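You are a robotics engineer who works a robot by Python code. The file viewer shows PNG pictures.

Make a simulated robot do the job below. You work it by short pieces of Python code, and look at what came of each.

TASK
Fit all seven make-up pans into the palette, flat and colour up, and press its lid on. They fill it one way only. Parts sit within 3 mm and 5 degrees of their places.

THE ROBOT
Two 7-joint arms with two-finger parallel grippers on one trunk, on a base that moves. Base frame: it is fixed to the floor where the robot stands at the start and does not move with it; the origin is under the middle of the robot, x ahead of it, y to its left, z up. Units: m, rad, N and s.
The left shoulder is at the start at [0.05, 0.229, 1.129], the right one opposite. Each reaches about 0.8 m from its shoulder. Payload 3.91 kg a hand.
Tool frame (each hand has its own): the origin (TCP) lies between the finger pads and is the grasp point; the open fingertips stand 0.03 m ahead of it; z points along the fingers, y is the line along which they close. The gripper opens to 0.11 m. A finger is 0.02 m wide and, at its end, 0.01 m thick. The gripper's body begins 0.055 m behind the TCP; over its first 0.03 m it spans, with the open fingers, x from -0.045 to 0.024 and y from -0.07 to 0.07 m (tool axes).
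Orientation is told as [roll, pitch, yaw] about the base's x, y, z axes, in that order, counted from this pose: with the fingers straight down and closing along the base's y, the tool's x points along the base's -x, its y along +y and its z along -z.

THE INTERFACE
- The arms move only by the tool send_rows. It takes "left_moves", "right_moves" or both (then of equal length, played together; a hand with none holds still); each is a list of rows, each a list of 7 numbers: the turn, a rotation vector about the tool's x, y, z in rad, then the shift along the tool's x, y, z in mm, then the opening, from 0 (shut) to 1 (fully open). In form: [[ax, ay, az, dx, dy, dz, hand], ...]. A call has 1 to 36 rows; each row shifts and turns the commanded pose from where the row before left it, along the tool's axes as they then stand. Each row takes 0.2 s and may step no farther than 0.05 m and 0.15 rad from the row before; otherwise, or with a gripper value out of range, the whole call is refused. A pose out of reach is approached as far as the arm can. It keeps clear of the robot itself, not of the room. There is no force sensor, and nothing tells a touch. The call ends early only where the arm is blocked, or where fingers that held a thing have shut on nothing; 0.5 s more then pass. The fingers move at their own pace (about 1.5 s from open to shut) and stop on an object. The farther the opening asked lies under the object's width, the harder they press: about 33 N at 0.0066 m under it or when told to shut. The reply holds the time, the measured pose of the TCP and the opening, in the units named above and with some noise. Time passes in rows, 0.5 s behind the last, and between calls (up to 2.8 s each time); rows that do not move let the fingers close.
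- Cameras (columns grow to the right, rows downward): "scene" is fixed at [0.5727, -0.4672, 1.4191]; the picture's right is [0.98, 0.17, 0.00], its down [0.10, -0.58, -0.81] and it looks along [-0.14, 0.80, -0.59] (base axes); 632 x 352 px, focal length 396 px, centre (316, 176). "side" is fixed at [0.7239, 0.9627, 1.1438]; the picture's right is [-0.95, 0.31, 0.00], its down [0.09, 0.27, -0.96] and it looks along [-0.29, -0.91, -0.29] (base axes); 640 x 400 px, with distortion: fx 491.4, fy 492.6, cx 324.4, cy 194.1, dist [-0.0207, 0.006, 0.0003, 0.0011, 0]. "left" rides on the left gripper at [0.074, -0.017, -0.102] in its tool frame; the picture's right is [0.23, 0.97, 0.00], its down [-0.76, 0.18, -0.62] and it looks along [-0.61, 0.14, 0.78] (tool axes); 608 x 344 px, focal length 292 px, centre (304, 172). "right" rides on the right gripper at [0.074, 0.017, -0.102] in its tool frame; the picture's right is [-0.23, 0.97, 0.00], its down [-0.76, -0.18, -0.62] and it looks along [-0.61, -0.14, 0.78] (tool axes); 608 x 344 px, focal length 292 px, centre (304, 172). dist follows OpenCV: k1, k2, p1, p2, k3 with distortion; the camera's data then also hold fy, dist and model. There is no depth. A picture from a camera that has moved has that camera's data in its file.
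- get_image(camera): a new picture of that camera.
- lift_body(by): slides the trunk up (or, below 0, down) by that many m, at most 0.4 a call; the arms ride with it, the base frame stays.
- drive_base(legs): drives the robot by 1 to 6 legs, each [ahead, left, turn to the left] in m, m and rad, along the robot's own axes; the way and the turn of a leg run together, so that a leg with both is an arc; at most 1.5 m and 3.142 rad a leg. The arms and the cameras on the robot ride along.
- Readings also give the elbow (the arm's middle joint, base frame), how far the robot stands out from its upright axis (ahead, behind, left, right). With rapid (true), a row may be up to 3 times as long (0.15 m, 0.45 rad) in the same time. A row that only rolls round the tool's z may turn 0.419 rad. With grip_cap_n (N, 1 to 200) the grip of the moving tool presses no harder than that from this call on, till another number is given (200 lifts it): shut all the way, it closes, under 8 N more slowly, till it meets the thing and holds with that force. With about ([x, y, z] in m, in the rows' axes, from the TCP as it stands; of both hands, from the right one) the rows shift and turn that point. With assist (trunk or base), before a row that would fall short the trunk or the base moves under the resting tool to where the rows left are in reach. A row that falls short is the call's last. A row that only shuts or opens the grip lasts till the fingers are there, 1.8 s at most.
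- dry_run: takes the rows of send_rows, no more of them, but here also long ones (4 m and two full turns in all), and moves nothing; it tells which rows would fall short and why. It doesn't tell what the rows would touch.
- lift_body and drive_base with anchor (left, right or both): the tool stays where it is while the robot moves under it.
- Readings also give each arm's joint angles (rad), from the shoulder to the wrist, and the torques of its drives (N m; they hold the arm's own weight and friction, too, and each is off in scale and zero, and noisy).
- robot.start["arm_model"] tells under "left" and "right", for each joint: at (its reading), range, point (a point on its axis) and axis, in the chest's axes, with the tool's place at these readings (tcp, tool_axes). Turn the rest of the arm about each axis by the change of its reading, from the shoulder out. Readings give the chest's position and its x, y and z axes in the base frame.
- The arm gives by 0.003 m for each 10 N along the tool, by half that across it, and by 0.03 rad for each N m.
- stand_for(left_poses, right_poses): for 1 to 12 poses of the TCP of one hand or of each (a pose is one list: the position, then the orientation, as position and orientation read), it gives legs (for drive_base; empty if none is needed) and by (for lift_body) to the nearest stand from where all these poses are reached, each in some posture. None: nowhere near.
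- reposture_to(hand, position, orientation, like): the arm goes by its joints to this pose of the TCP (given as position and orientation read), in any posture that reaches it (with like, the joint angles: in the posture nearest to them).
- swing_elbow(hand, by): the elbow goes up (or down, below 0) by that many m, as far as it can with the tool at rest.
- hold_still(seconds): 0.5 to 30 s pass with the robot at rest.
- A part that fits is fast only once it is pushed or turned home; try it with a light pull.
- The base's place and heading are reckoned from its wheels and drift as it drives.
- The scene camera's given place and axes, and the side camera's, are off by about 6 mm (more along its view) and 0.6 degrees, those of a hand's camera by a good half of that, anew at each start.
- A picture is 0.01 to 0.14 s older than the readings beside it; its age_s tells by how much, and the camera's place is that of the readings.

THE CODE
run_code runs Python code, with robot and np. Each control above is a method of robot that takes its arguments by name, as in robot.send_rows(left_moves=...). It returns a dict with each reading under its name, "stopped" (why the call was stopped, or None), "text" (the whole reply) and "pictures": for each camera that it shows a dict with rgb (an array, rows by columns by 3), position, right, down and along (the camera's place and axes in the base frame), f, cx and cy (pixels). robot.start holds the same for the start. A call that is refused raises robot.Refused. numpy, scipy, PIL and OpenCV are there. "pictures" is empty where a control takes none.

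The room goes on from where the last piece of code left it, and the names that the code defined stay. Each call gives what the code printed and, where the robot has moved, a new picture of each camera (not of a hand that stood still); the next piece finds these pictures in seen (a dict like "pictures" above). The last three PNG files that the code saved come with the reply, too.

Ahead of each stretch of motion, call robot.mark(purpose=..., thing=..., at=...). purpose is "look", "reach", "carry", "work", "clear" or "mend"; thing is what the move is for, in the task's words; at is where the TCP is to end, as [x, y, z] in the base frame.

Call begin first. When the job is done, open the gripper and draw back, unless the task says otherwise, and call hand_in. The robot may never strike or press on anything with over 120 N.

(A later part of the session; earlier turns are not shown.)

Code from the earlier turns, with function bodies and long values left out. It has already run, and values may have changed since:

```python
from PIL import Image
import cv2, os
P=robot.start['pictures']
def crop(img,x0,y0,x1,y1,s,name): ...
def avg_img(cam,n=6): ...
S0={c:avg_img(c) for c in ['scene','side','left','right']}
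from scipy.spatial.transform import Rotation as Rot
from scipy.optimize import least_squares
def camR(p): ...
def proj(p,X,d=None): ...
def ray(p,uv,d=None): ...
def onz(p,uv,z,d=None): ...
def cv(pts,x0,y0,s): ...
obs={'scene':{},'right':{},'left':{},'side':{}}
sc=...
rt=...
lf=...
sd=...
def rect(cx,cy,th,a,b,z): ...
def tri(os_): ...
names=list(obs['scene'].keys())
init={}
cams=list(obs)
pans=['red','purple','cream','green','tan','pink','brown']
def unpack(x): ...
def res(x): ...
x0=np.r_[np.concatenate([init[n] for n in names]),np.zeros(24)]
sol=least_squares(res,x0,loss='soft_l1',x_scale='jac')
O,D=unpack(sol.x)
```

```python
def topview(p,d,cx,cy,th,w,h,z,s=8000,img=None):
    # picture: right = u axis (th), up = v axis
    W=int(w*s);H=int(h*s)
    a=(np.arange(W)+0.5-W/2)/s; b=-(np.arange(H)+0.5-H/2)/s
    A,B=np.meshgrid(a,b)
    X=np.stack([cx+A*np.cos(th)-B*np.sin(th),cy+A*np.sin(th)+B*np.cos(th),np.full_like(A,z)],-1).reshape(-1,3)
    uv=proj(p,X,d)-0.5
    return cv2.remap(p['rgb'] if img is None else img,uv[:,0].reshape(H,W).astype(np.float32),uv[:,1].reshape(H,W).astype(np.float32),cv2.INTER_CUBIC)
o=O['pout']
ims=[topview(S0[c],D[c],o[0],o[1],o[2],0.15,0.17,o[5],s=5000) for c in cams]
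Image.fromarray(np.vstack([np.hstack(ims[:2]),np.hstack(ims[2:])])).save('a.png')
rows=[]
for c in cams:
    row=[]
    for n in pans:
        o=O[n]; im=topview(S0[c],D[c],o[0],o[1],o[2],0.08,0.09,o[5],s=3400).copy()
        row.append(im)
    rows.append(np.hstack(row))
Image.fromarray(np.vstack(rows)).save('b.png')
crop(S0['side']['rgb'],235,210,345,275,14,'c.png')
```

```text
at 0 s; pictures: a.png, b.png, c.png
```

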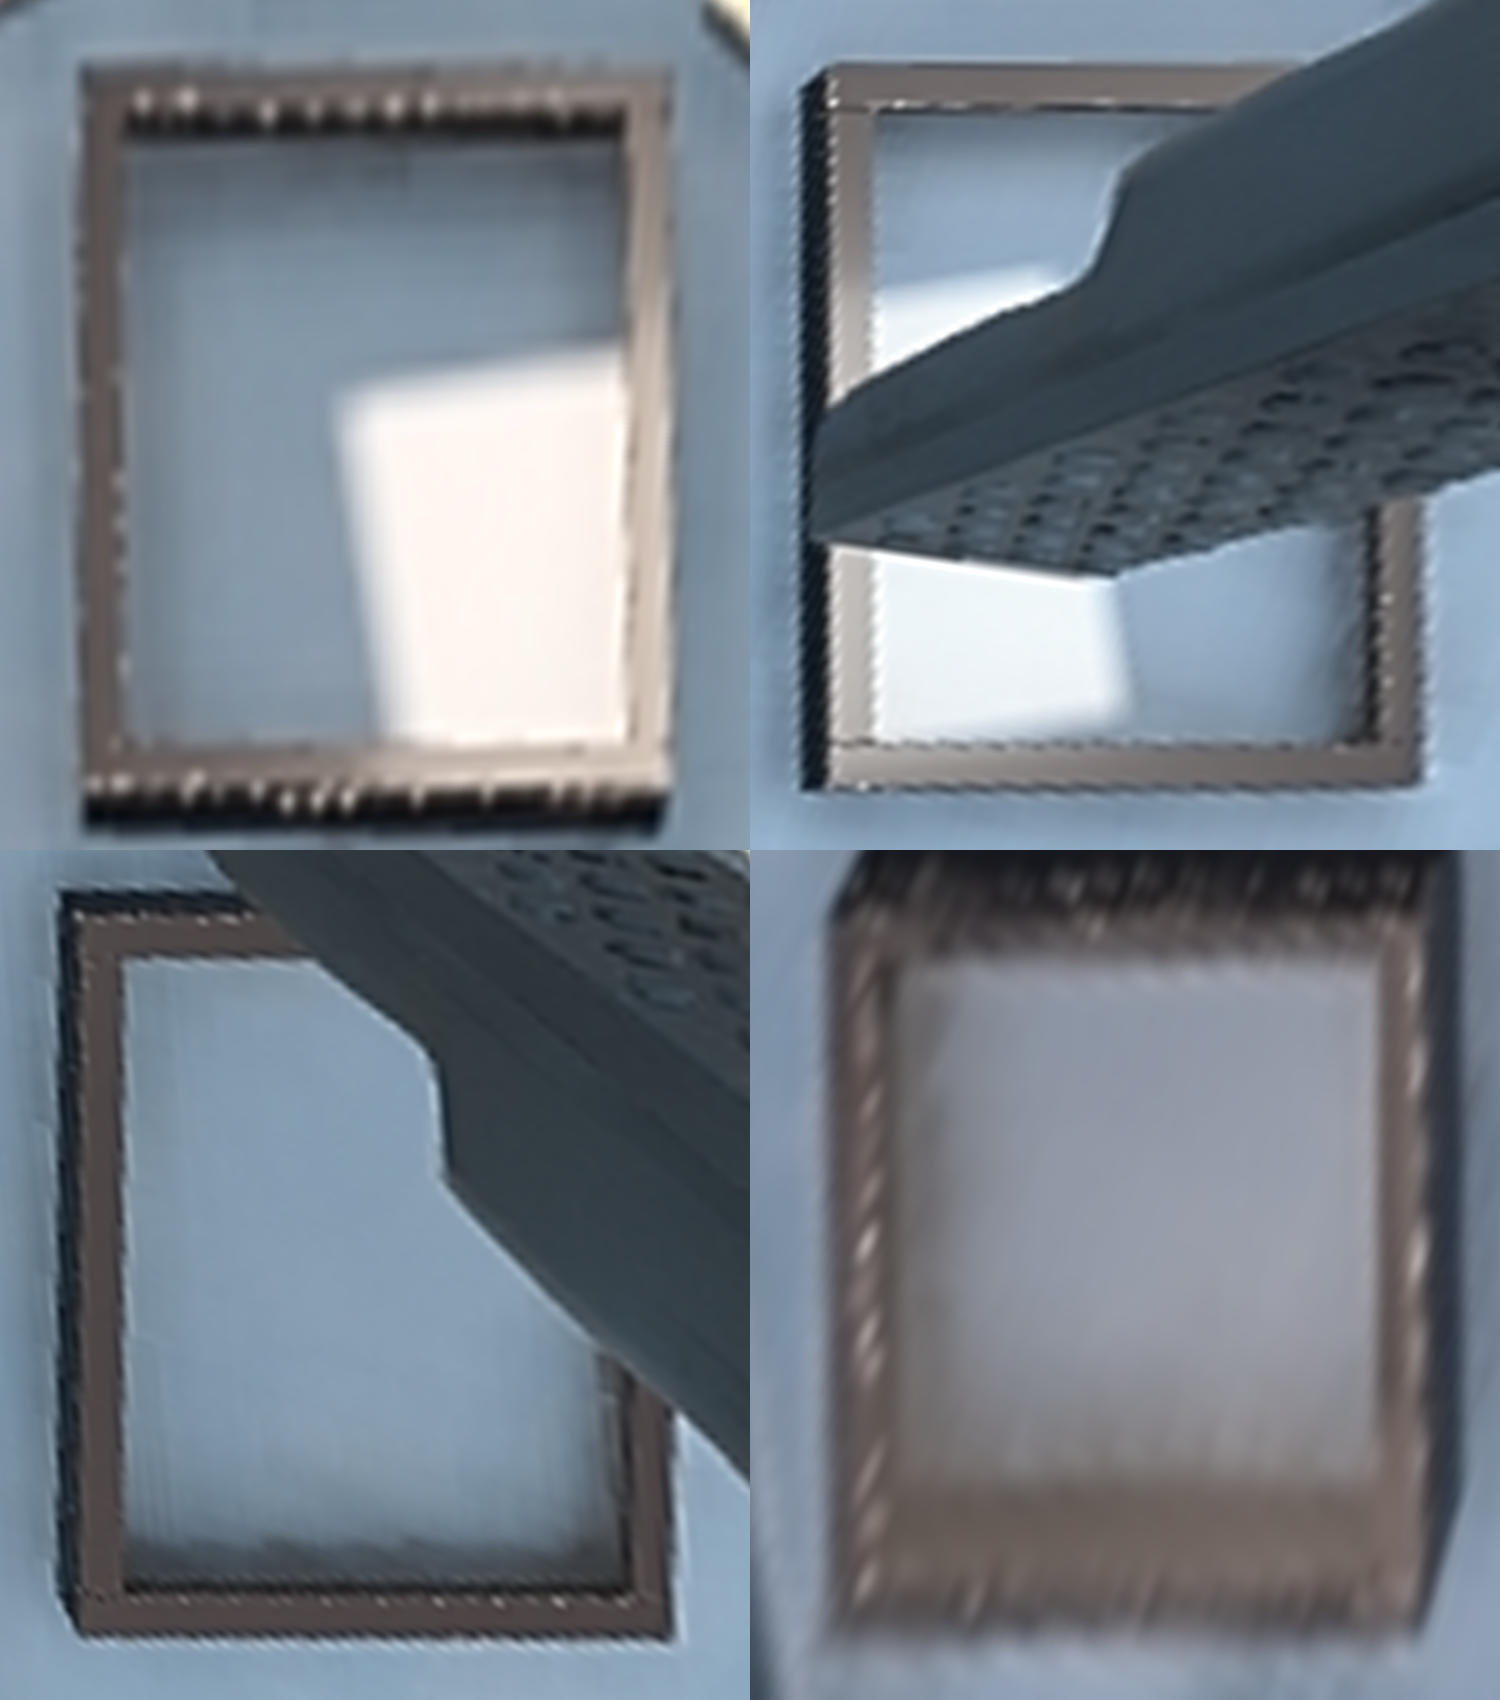

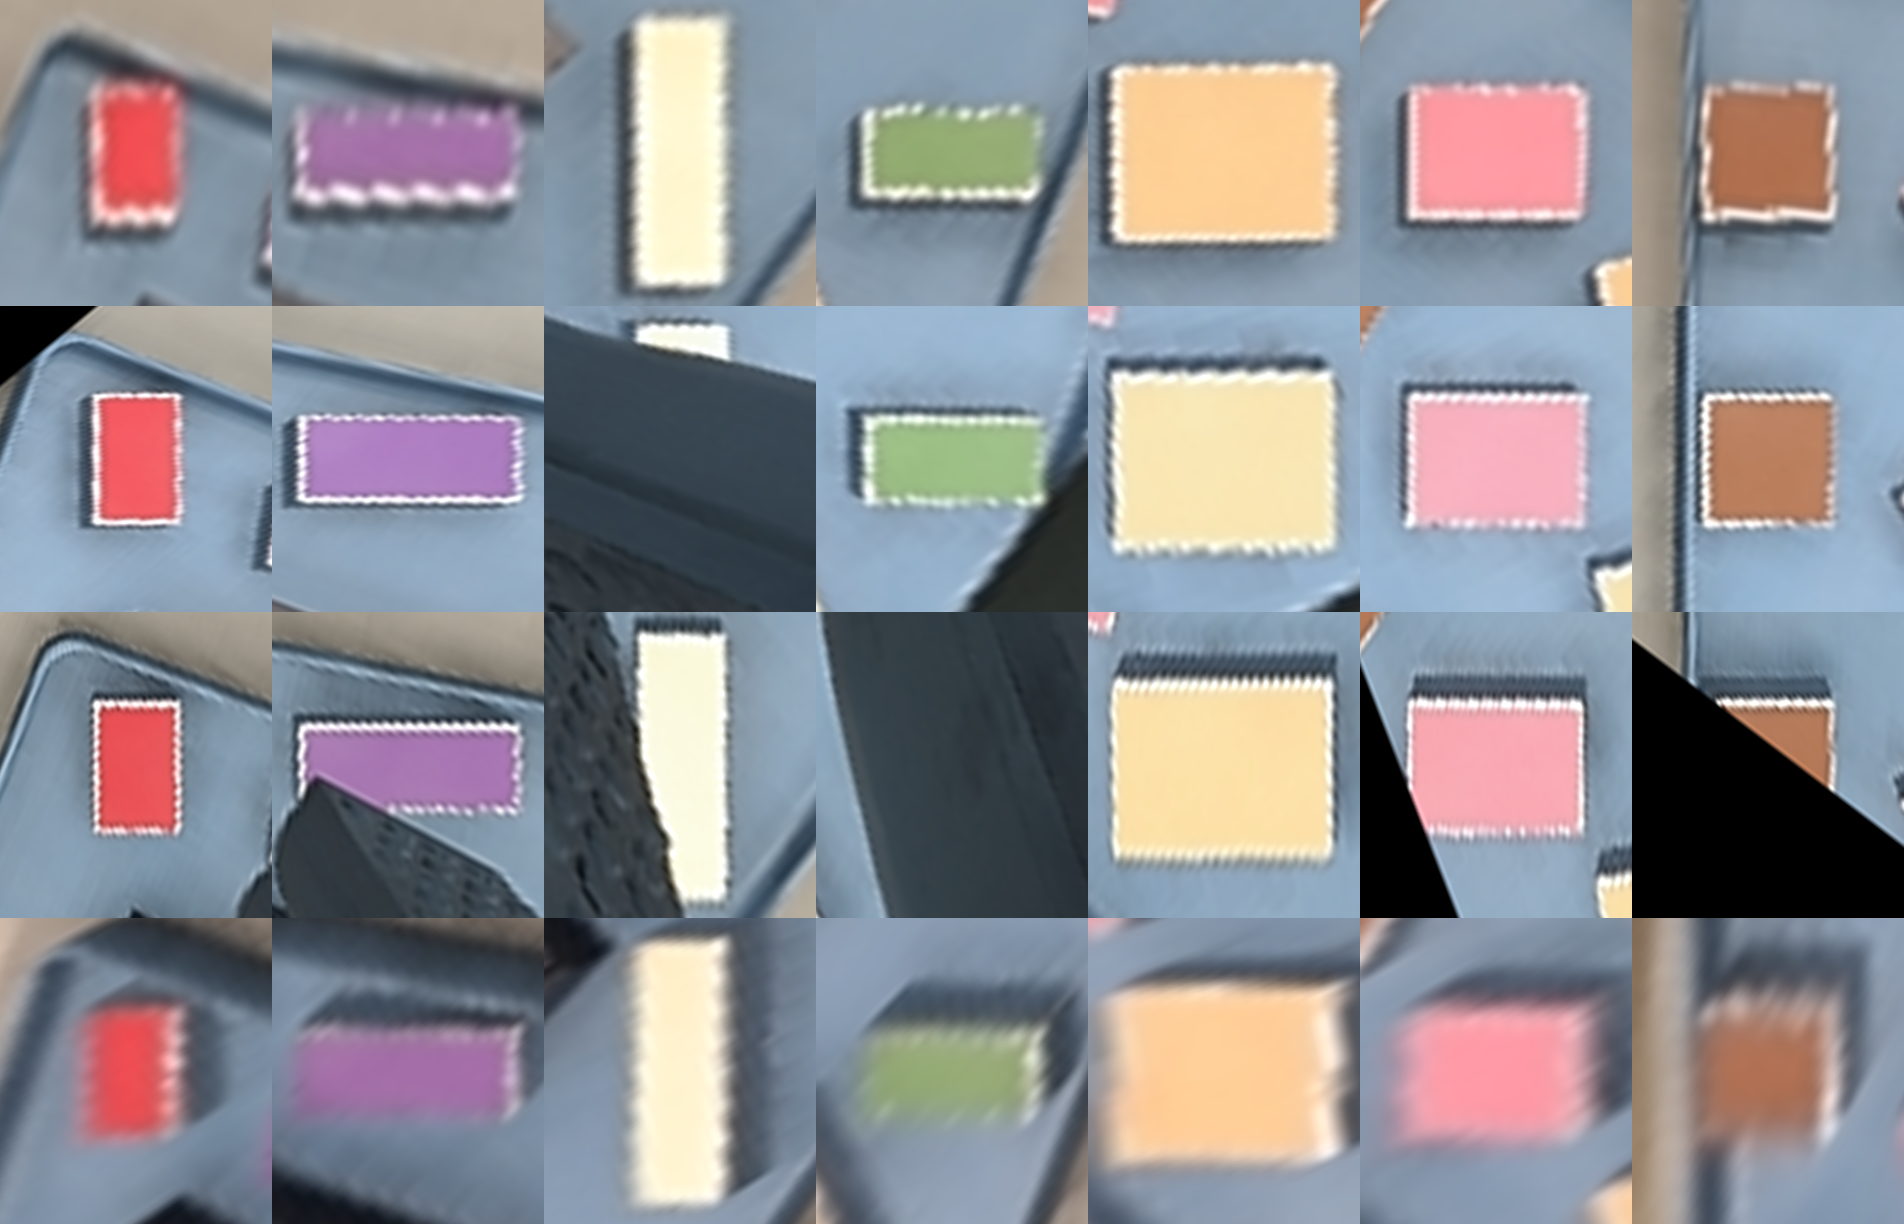

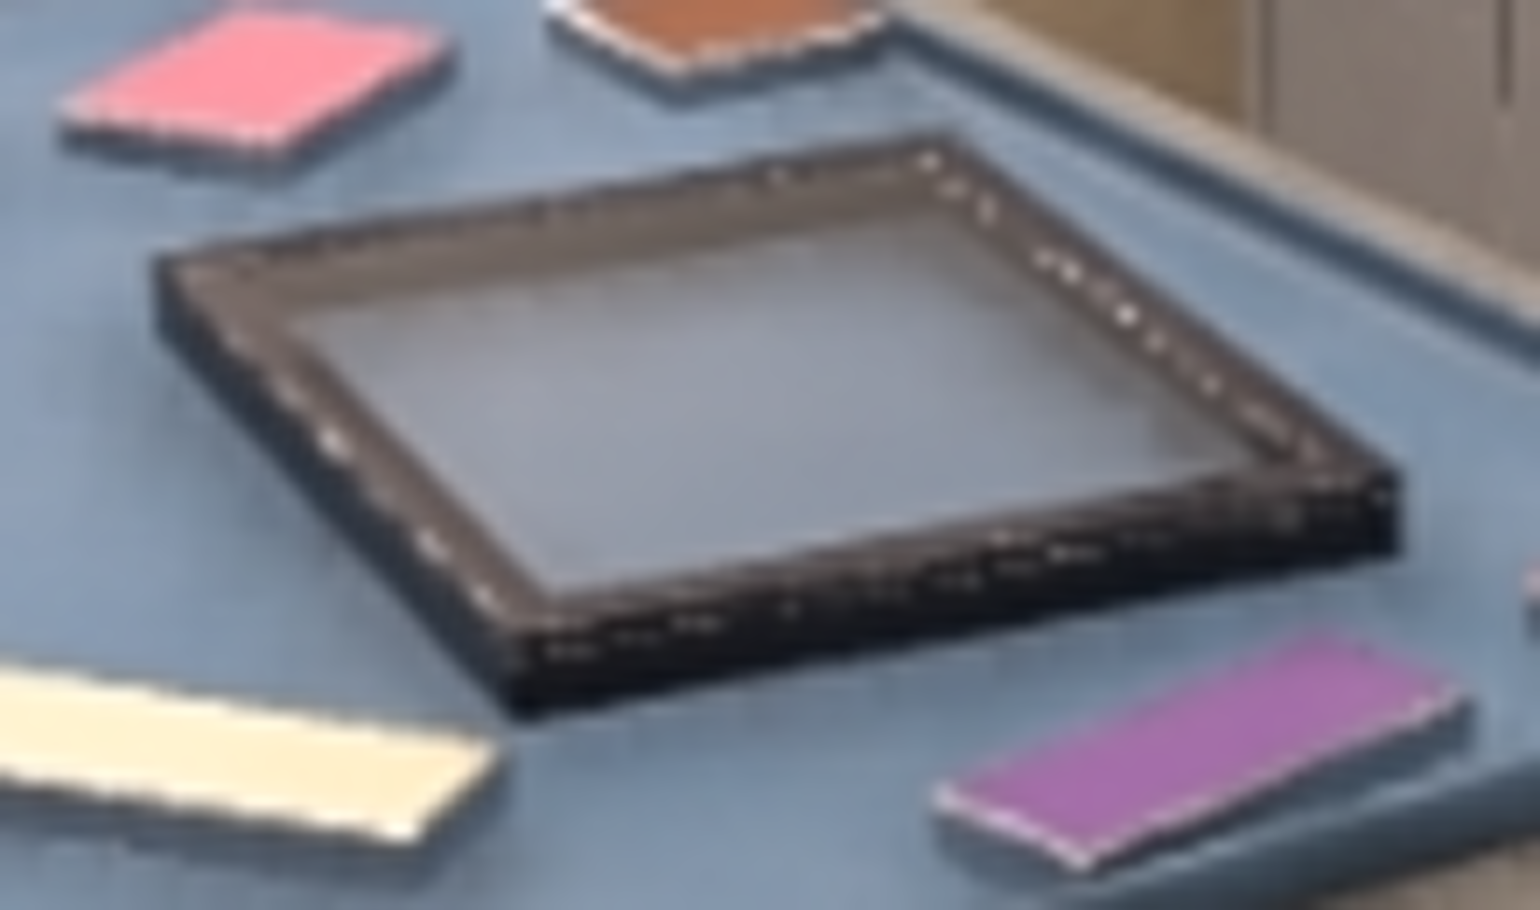

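```python
import itertools
U=dict(red=(2,3),purple=(2,5),cream=(2,6),green=(2,4),tan=(4,5),pink=(3,4),brown=(3,3))
def solve(W,H,U):
    spare=W*H-sum(a*b for a,b in U.values()); sols=[]
    g=[[None]*W for _ in range(H)]
    def rec(rem,sp,pl):
        if not rem: sols.append(dict(pl)); return
        for k in range(W*H):
            y,x=divmod(k,W)
            if g[y][x] is None: break
        for n in rem:
            for a,b in {U[n],U[n][::-1]}:
                if x+a<=W and y+b<=H and all(g[j][i] is None for j in range(y,y+b) for i in range(x,x+a)):
                    for j in range(y,y+b):
                        for i in range(x,x+a): g[j][i]=n
                    rec(rem-{n},sp,pl+[(n,(x,y,a,b))])
                    for j in range(y,y+b):
                        for i in range(x,x+a): g[j][i]=None
        if sp>0:
            g[y][x]='.'; rec(rem,sp-1,pl); g[y][x]=None
    rec(frozenset(U),spare,[]); return sols
for W,H in [(8,10),(7,11),(9,9)]:
    s=solve(W,H,U); print(W,H,len(s))
s=solve(8,10,U)
def show(so,W,H):
    g=[['.']*W for _ in range(H)]
    for n,(x,y,a,b) in so.items():
        for j in range(y,y+b):
            for i in range(x,x+a): g[j][i]={'pink':'k'}.get(n,n[0])
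    return [''.join(r) for r in g]
for i in range(0,min(len(s),24),12):
    for r in zip(*[show(q,8,10) for q in s[i:i+12]]): print('  '.join(r))
    print()
```

```text
8 10 2112
7 11 368
9 9 16272
ppggggcc  ppggggcc  ppggggcc  ppggggcc  ppbbbkkk  ppbbbkkk  ppbbbkkk  ppbbbkkk  ppbbbrr.  ppbbbrr.  ppbbbrr.  ppbbbrr.
ppggggcc  ppggggcc  ppggggcc  ppggggcc  ppbbbkkk  ppbbbkkk  ppbbbkkk  ppbbbkkk  ppbbbrr.  ppbbbrr.  ppbbbrr.  ppbbbrr.
ppkkkkcc  ppkkkkcc  pp.kkkcc  pp.kkkcc  ppbbbkkk  ppbbbkkk  ppbbbkkk  ppbbbkkk  ppbbbrr.  ppbbbrr.  ppbbbrr.  ppbbbrr.
ppkkkkcc  ppkkkkcc  pp.kkkcc  pp.kkkcc  pprrrkkk  pprrrkkk  pprrrkkk  pprrrkkk  ppcccccc  ppcccccc  ppcccccc  ppcccccc
ppkkkkcc  ppkkkkcc  pp.kkkcc  pp.kkkcc  pprrr.cc  pprrr.cc  pprrr.cc  pprrr.cc  ppcccccc  ppcccccc  ppcccccc  ppcccccc
rrr...cc  bbb...cc  rrrkkkcc  bbbkkkcc  ggttttcc  ttttggcc  tttt..cc  ..ttttcc  ggggtttt  kkkktttt  ttttgggg  ttttkkkk
rrrttttt  bbbttttt  rrrttttt  bbbttttt  ggttttcc  ttttggcc  ttttggcc  ggttttcc  ggggtttt  kkkktttt  ttttgggg  ttttkkkk
bbbttttt  bbbttttt  bbbttttt  bbbttttt  ggttttcc  ttttggcc  ttttggcc  ggttttcc  kkkktttt  kkkktttt  ttttkkkk  ttttkkkk
bbbttttt  rrrttttt  bbbttttt  rrrttttt  ggttttcc  ttttggcc  ttttggcc  ggttttcc  kkkktttt  ggggtttt  ttttkkkk  ttttgggg
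bbbttttt  rrrttttt  bbbttttt  rrrttttt  ..ttttcc  tttt..cc  ttttggcc  ggttttcc  kkkktttt  ggggtttt  ttttkkkk  ttttgggg

ppbbbrrr  ppbbbrrr  ppbbbrrr  ppbbbrrr  ppbbb.rr  ppbbb.rr  ppbbb.rr  ppbbb.rr  ppbbb...  ppbbb...  ppbbb...  ppbbb...
ppbbbrrr  ppbbbrrr  ppbbbrrr  ppbbbrrr  ppbbb.rr  ppbbb.rr  ppbbb.rr  ppbbb.rr  ppbbbrrr  ppbbbrrr  ppbbbrrr  ppbbbrrr
ppbbb...  ppbbb...  ppbbb...  ppbbb...  ppbbb.rr  ppbbb.rr  ppbbb.rr  ppbbb.rr  ppbbbrrr  ppbbbrrr  ppbbbrrr  ppbbbrrr
ppcccccc  ppcccccc  ppcccccc  ppcccccc  ppcccccc  ppcccccc  ppcccccc  ppcccccc  ppcccccc  ppcccccc  ppcccccc  ppcccccc
ppcccccc  ppcccccc  ppcccccc  ppcccccc  ppcccccc  ppcccccc  ppcccccc  ppcccccc  ppcccccc  ppcccccc  ppcccccc  ppcccccc
ggggtttt  kkkktttt  ttttgggg  ttttkkkk  ggggtttt  kkkktttt  ttttgggg  ttttkkkk  ggggtttt  kkkktttt  ttttgggg  ttttkkkk
ggggtttt  kkkktttt  ttttgggg  ttttkkkk  ggggtttt  kkkktttt  ttttgggg  ttttkkkk  ggggtttt  kkkktttt  ttttgggg  ttttkkkk
kkkktttt  kkkktttt  ttttkkkk  ttttkkkk  kkkktttt  kkkktttt  ttttkkkk  ttttkkkk  kkkktttt  kkkktttt  ttttkkkk  ttttkkkk
kkkktttt  ggggtttt  ttttkkkk  ttttgggg  kkkktttt  ggggtttt  ttttkkkk  ttttgggg  kkkktttt  ggggtttt  ttttkkkk  ttttgggg
kkkktttt  ggggtttt  ttttkkkk  ttttgggg  kkkktttt  ggggtttt  ttttkkkk  ttttgggg  kkkktttt  ggggtttt  ttttkkkk  ttttgggg
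at 0 s; pictures: none, as the robot has not moved
```

```python
o=O['lidtop']
ims=[topview(S0[c],D[c],o[0],o[1],o[2],0.15,0.17,o[5],s=4400) for c in ['scene','left','side']]
Image.fromarray(np.hstack(ims)).save('a.png')
crop(S0['side']['rgb'],210,298,380,400,10,'b.png')
crop(S0['left']['rgb'],262,135,372,215,14,'c.png')
```

```text
at 0 s; pictures: a.png, b.png, c.png
```

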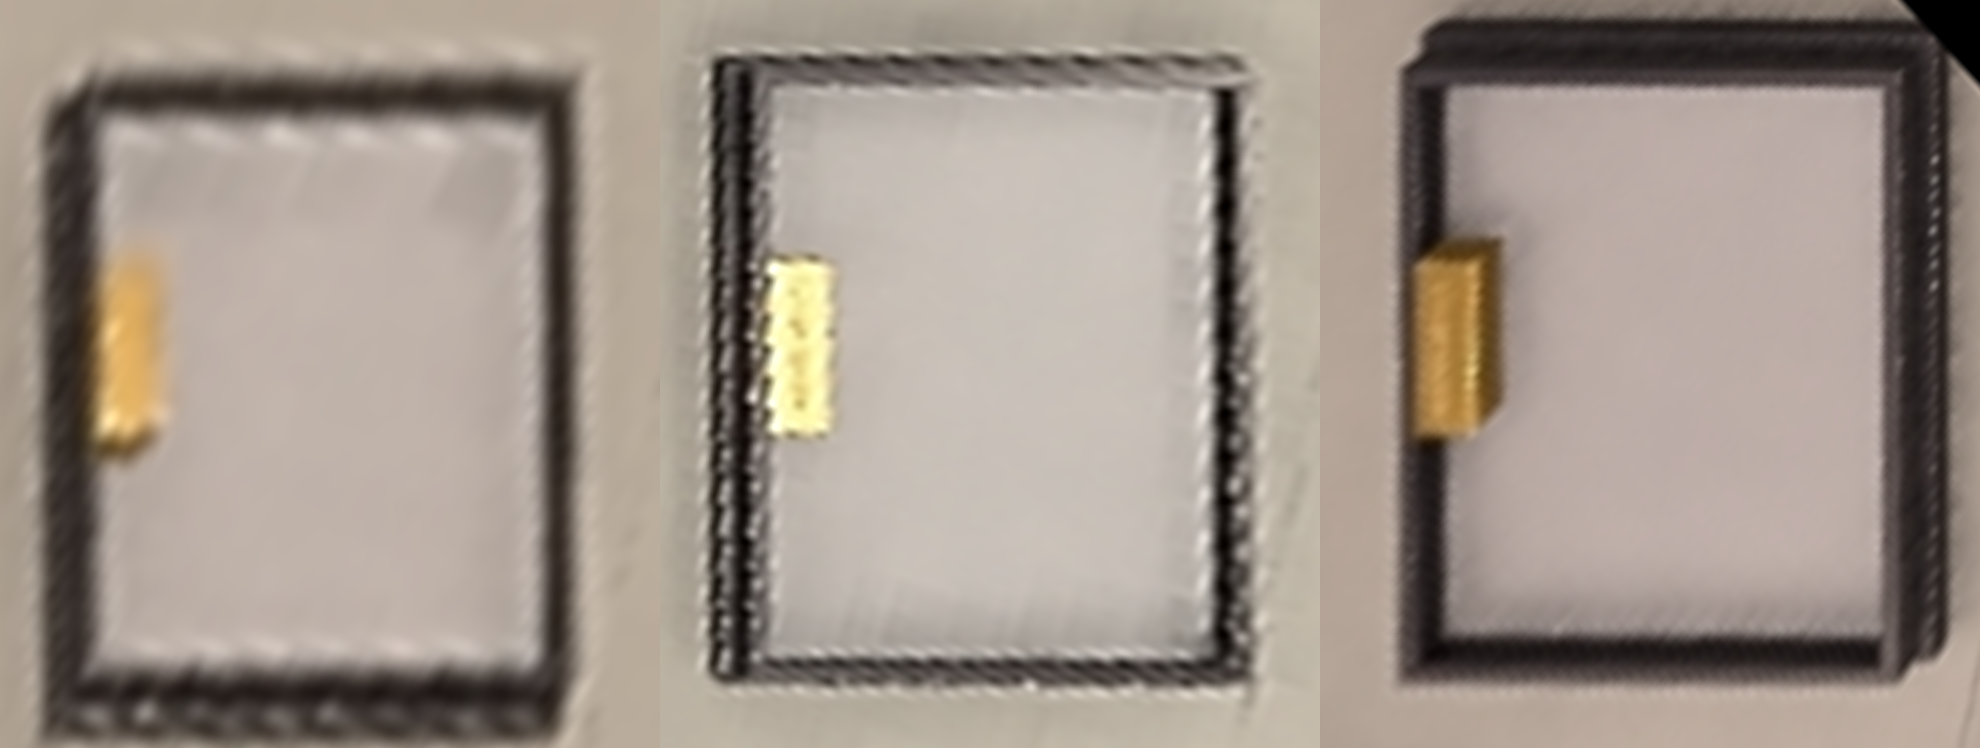

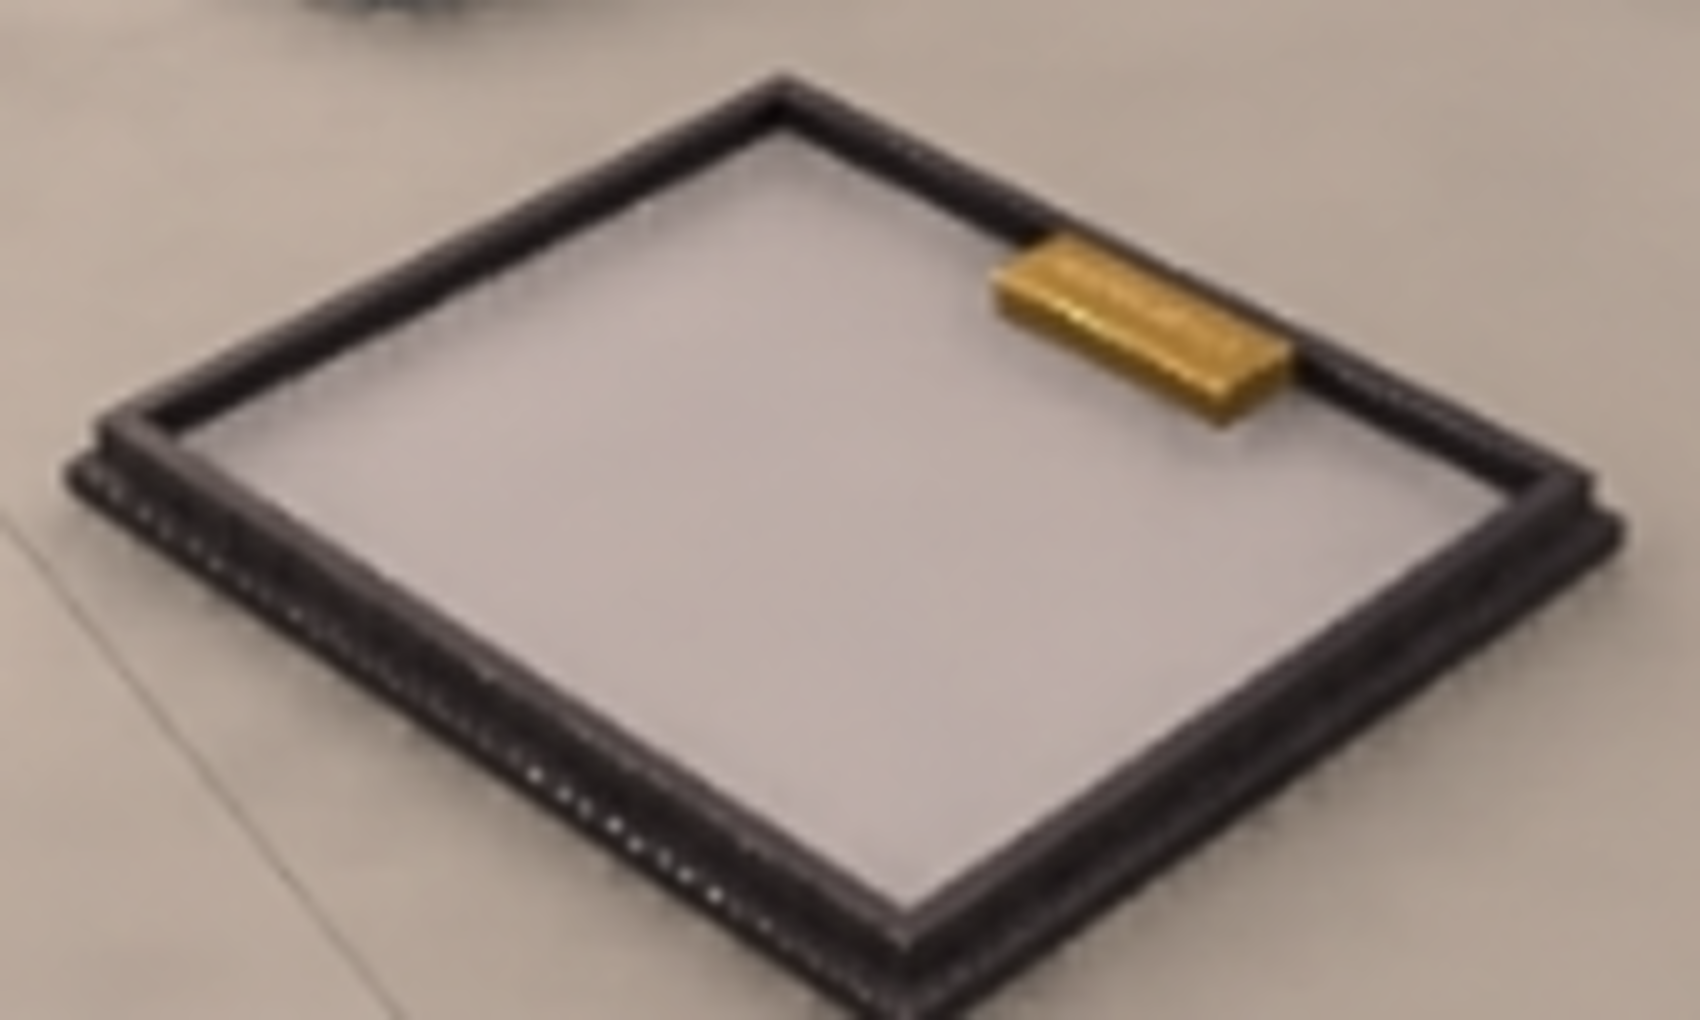

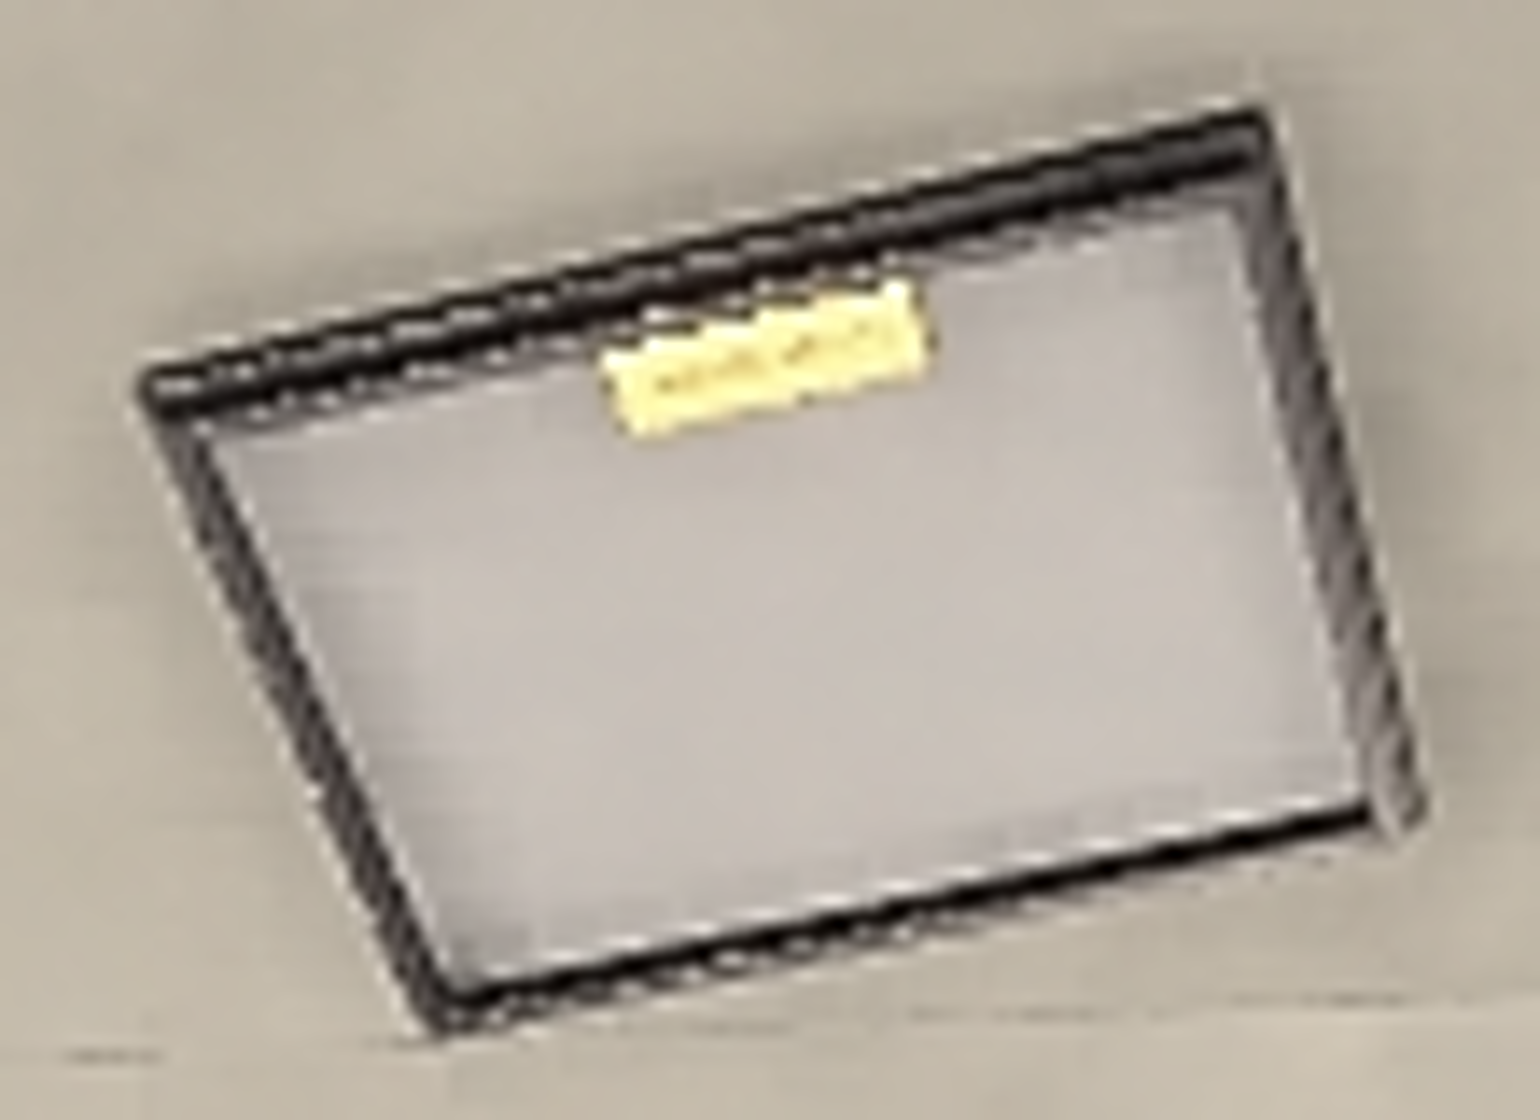

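```python
s=solve(8,10,U)
good=[q for q in s if all(show(q,8,10)[j][0]=='.' for j in (3,4,5))]
print(len(good))
for r in zip(*[show(q,8,10) for q in good]): print('  '.join(r))
print(good)
# refine palette corners
obs['side']['lidtop']=cv([(1594,474),(905,950),(96,420),(785,70)],210,298,10)
obs['left']['lidtop']=cv([(1268,168),(1408,838),(445,1040),(165,422)],262,135,14)
sol=least_squares(res,sol.x,loss='soft_l1',x_scale='jac'); O,D=unpack(sol.x)
print(np.sqrt(np.mean(sol.fun**2)))
for n in names: print(n,O[n][:2],np.degrees(O[n][2]).round(1),O[n][3:]*1000)
for c in cams: print(c,D[c])
def loc(o,X):
    X=np.atleast_2d(X); c,s=np.cos(o[2]),np.sin(o[2]); d=X[:,:2]-o[:2]
    return np.c_[d[:,0]*c+d[:,1]*s,-d[:,0]*s+d[:,1]*c]*1000
o=O['lidtop']
print('inner top',loc(o,onz(S0['side'],cv([(1553,472),(905,912),(138,420),(783,95)],210,298,10),o[5],D['side'])))
print('gold top',loc(o,onz(S0['side'],cv([(1066,232),(992,275),(1222,393),(1295,348)],210,298,10),o[5],D['side'])))
for dz in (3,4,5,6): print(dz,'floor',loc(o,onz(S0['side'],cv([(783,130),(1512,492),(175,437),(1222,430),(995,308)],210,298,10),o[5]-dz/1000,D['side'])).ravel())
for dz in (7,8,9,10,11): print(dz,'base',loc(o,onz(S0['side'],cv([(1627,545),(66,490)],210,298,10),o[5]-dz/1000,D['side'])).ravel())
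# px per mm vertical in the side view
for n in ['lidtop','pout','purple','cream','red']:
    X=np.array([O[n][0],O[n][1],O[n][5]]); print(n,proj(S0['side'],X,D['side'])-proj(S0['side'],X+[0,0,.001],D['side']))
crop(S0['side']['rgb'],290,238,390,280,16,'a.png')
crop(S0['left']['rgb'],0,40,130,180,10,'b.png')
```

```text
1
kkkktttt
kkkktttt
kkkktttt
.bbbtttt
.bbbtttt
.bbbrrpp
ggggrrpp
ggggrrpp
ccccccpp
ccccccpp
[{'pink': (0, 0, 4, 3), 'tan': (4, 0, 4, 5), 'brown': (1, 3, 3, 3), 'red': (4, 5, 2, 3), 'purple': (6, 5, 2, 5), 'green': (0, 6, 4, 2), 'cream': (0, 8, 6, 2)}]
0.8168261842679664
red [0.435  0.2363] 37.4 [ 24.9117  38.0727 809.3405]
purple [0.5075 0.2612] 28.1 [ 64.6155  24.5012 809.3522]
cream [0.623 0.224] 52.3 [ 25.6068  77.945  809.3628]
green [0.6748 0.0898] 38.6 [ 52.5884  24.3148 809.3263]
tan [0.6528 0.0043] 60.9 [ 64.6842  51.571  809.3409]
pink [ 0.5705 -0.0121] 48.9 [ 51.159   38.6954 809.3243]
brown [ 0.4986 -0.0198] 17.4 [ 38.0361  38.6678 809.3341]
pout [0.5312 0.1363] 7.9 [118.2254 144.3392 813.7397]
pin [0.532  0.1365] 8.2 [102.0575 126.2386 813.743 ]
lidtop [0.6058 0.466 ] 29.3 [113.3744 138.4533 808.7244]
scene [ 0.0062 -0.0001 -0.0068 -0.004  -0.0044 -0.0104]
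right [ 0.0024  0.0016 -0.0013  0.0038  0.001  -0.0018]
left [-0.0003 -0.0009 -0.0007 -0.0013 -0.0036  0.0032]
side [ 0.0047 -0.0025  0.0014 -0.0021  0.0016  0.0005]
inner top [[-53.9213  65.2245]
 [ 52.8402  65.2851]
 [ 53.1871 -65.8967]
 [-52.6422 -65.9384]]
gold top [[-53.4588 -13.7784]
 [-39.7211 -13.5388]
 [-39.7611  25.5156]
 [-53.1727  25.4935]]
3 floor [-49.8497 -63.0527 -51.0303  61.4449  49.6552 -63.6127 -37.3442  27.7051 -37.9701 -11.3289]
4 floor [-51.0304 -64.352  -52.2144  60.5157  48.7704 -64.9137 -38.4877  26.6756 -39.1155 -12.4745]
5 floor [-52.2111 -65.6514 -53.3986  59.5864  47.8855 -66.2147 -39.6312  25.6461 -40.2608 -13.6201]
6 floor [-53.3917 -66.9507 -54.5828  58.6572  47.0007 -67.5157 -40.7747  24.6165 -41.4061 -14.7656]
7 base [-56.5563  74.3708  61.7687 -69.2476]
8 base [-57.7427  73.4904  60.9298 -70.5499]
9 base [-58.9292  72.6101  60.0909 -71.8521]
10 base [-60.1157  71.7298  59.2521 -73.1544]
11 base [-61.3022  70.8494  58.4132 -74.4567]
lidtop [[0.0176 0.7357]]
pout [[0.0125 0.5096]]
purple [[0.0026 0.5673]]
cream [[0.0294 0.5666]]
red [[-0.0098  0.5417]]
at 0 s; pictures: a.png, b.png
```

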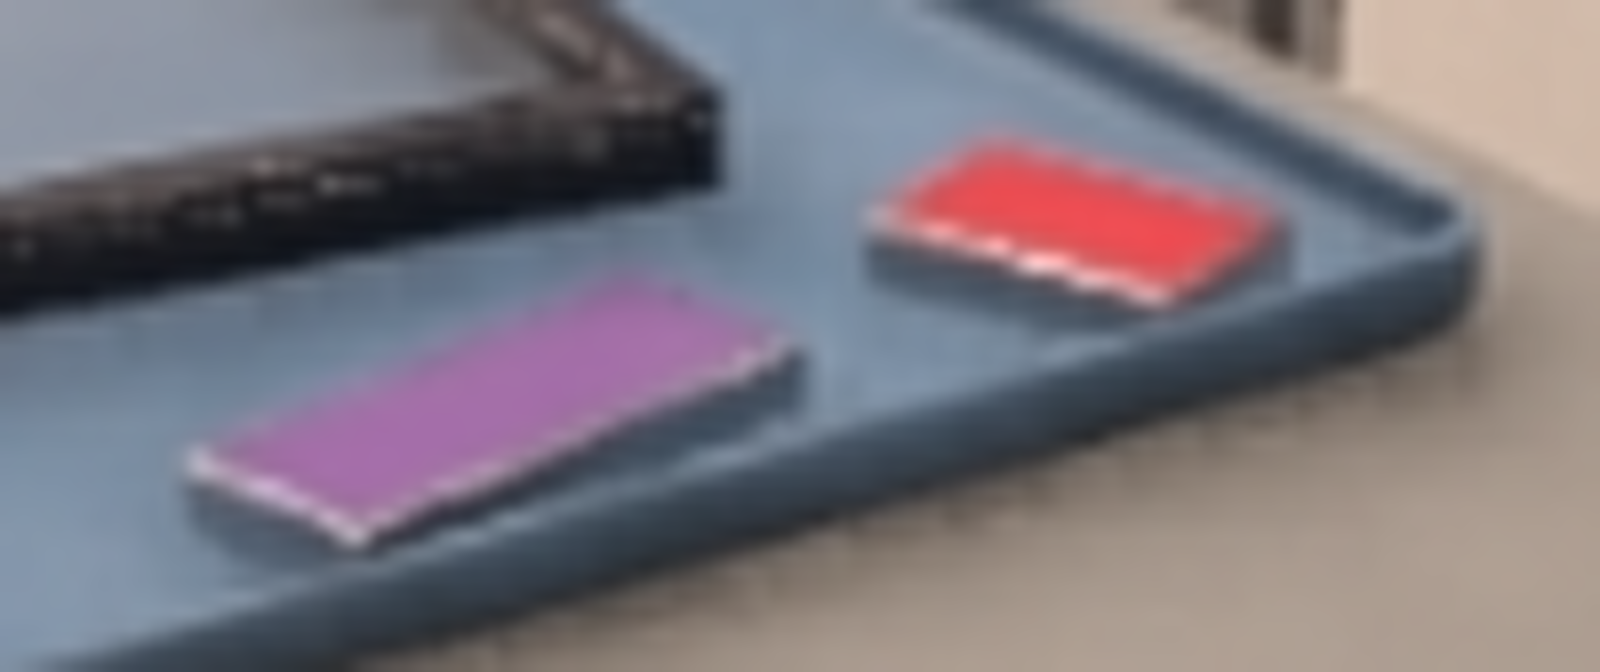

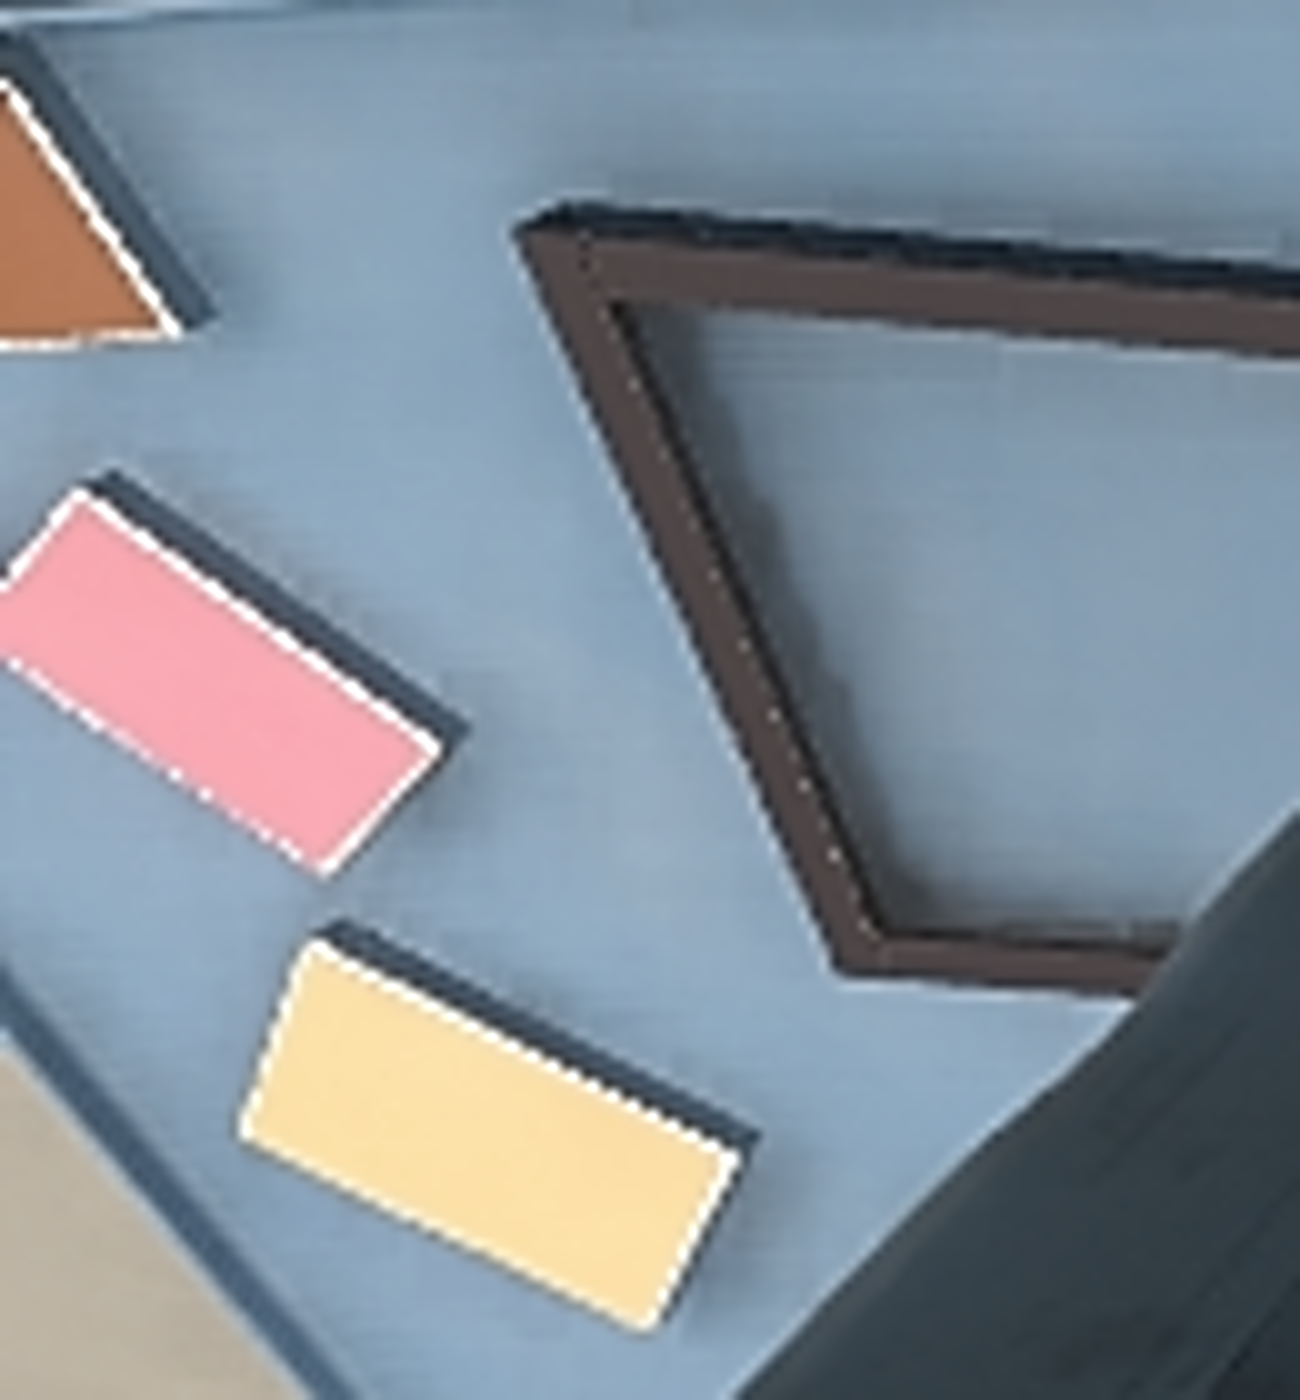

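```python
LAY=good[0]
crop(S0['scene']['rgb'],0,100,400,352,4,'a.png')
crop(S0['side']['rgb'],360,0,640,400,3,'b.png')
crop(S0['right']['rgb'],0,0,608,344,3,'c.png')
zt=0.80
print('scene edge',onz(S0['scene'],[(279.5,138),(292,351),(456,129),(559,257)],zt,D['scene']))
print('side',onz(S0['side'],[(600,352),(267,193)],zt,D['side']))
print('right',onz(S0['right'],[(217,137),(466,0)],zt,D['right']))
pal=O['lidtop']
print(robot.stand_for(left_poses=[[pal[0]+0.04,pal[1],0.84,0,0,0.51],[0.675,0.09,0.835,0,0,0.67],[0.653,0.0,0.835,0,0,-0.5],[0.435,0.236,0.835,0,0,0.65]]))
print(robot.stand_for(left_poses=[[pal[0]+0.04,pal[1],0.84,0,0,0.51]]))
```

```text
scene edge [[ 0.2659  0.5742  0.8   ]
 [ 0.467  -0.1148  0.8   ]
 [ 0.8214  0.7405  0.8   ]
 [ 0.9788  0.1967  0.8   ]]
side [[ 0.2637  0.5839  0.8   ]
 [ 0.5044 -0.1993  0.8   ]]
right [[ 0.4947 -0.1961  0.8   ]
 [ 0.3807  0.1819  0.8   ]]
{'stopped': None, 'text': 'legs: [[0.075, 0.075, 0.0], [0.0, 0.0, -0.524]]\nby: 0.0', 'legs': [[0.075, 0.075, 0.0], [0.0, 0.0, -0.524]], 'by': 0.0, 'pictures': {}}
{'stopped': None, 'text': 'legs: [[0.075, 0.075, 0.0], [0.0, 0.0, -0.524]]\nby: 0.0', 'legs': [[0.075, 0.075, 0.0], [0.0, 0.0, -0.524]], 'by': 0.0, 'pictures': {}}
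at 0 s; pictures: scene, side, a.png, b.png, c.png
```

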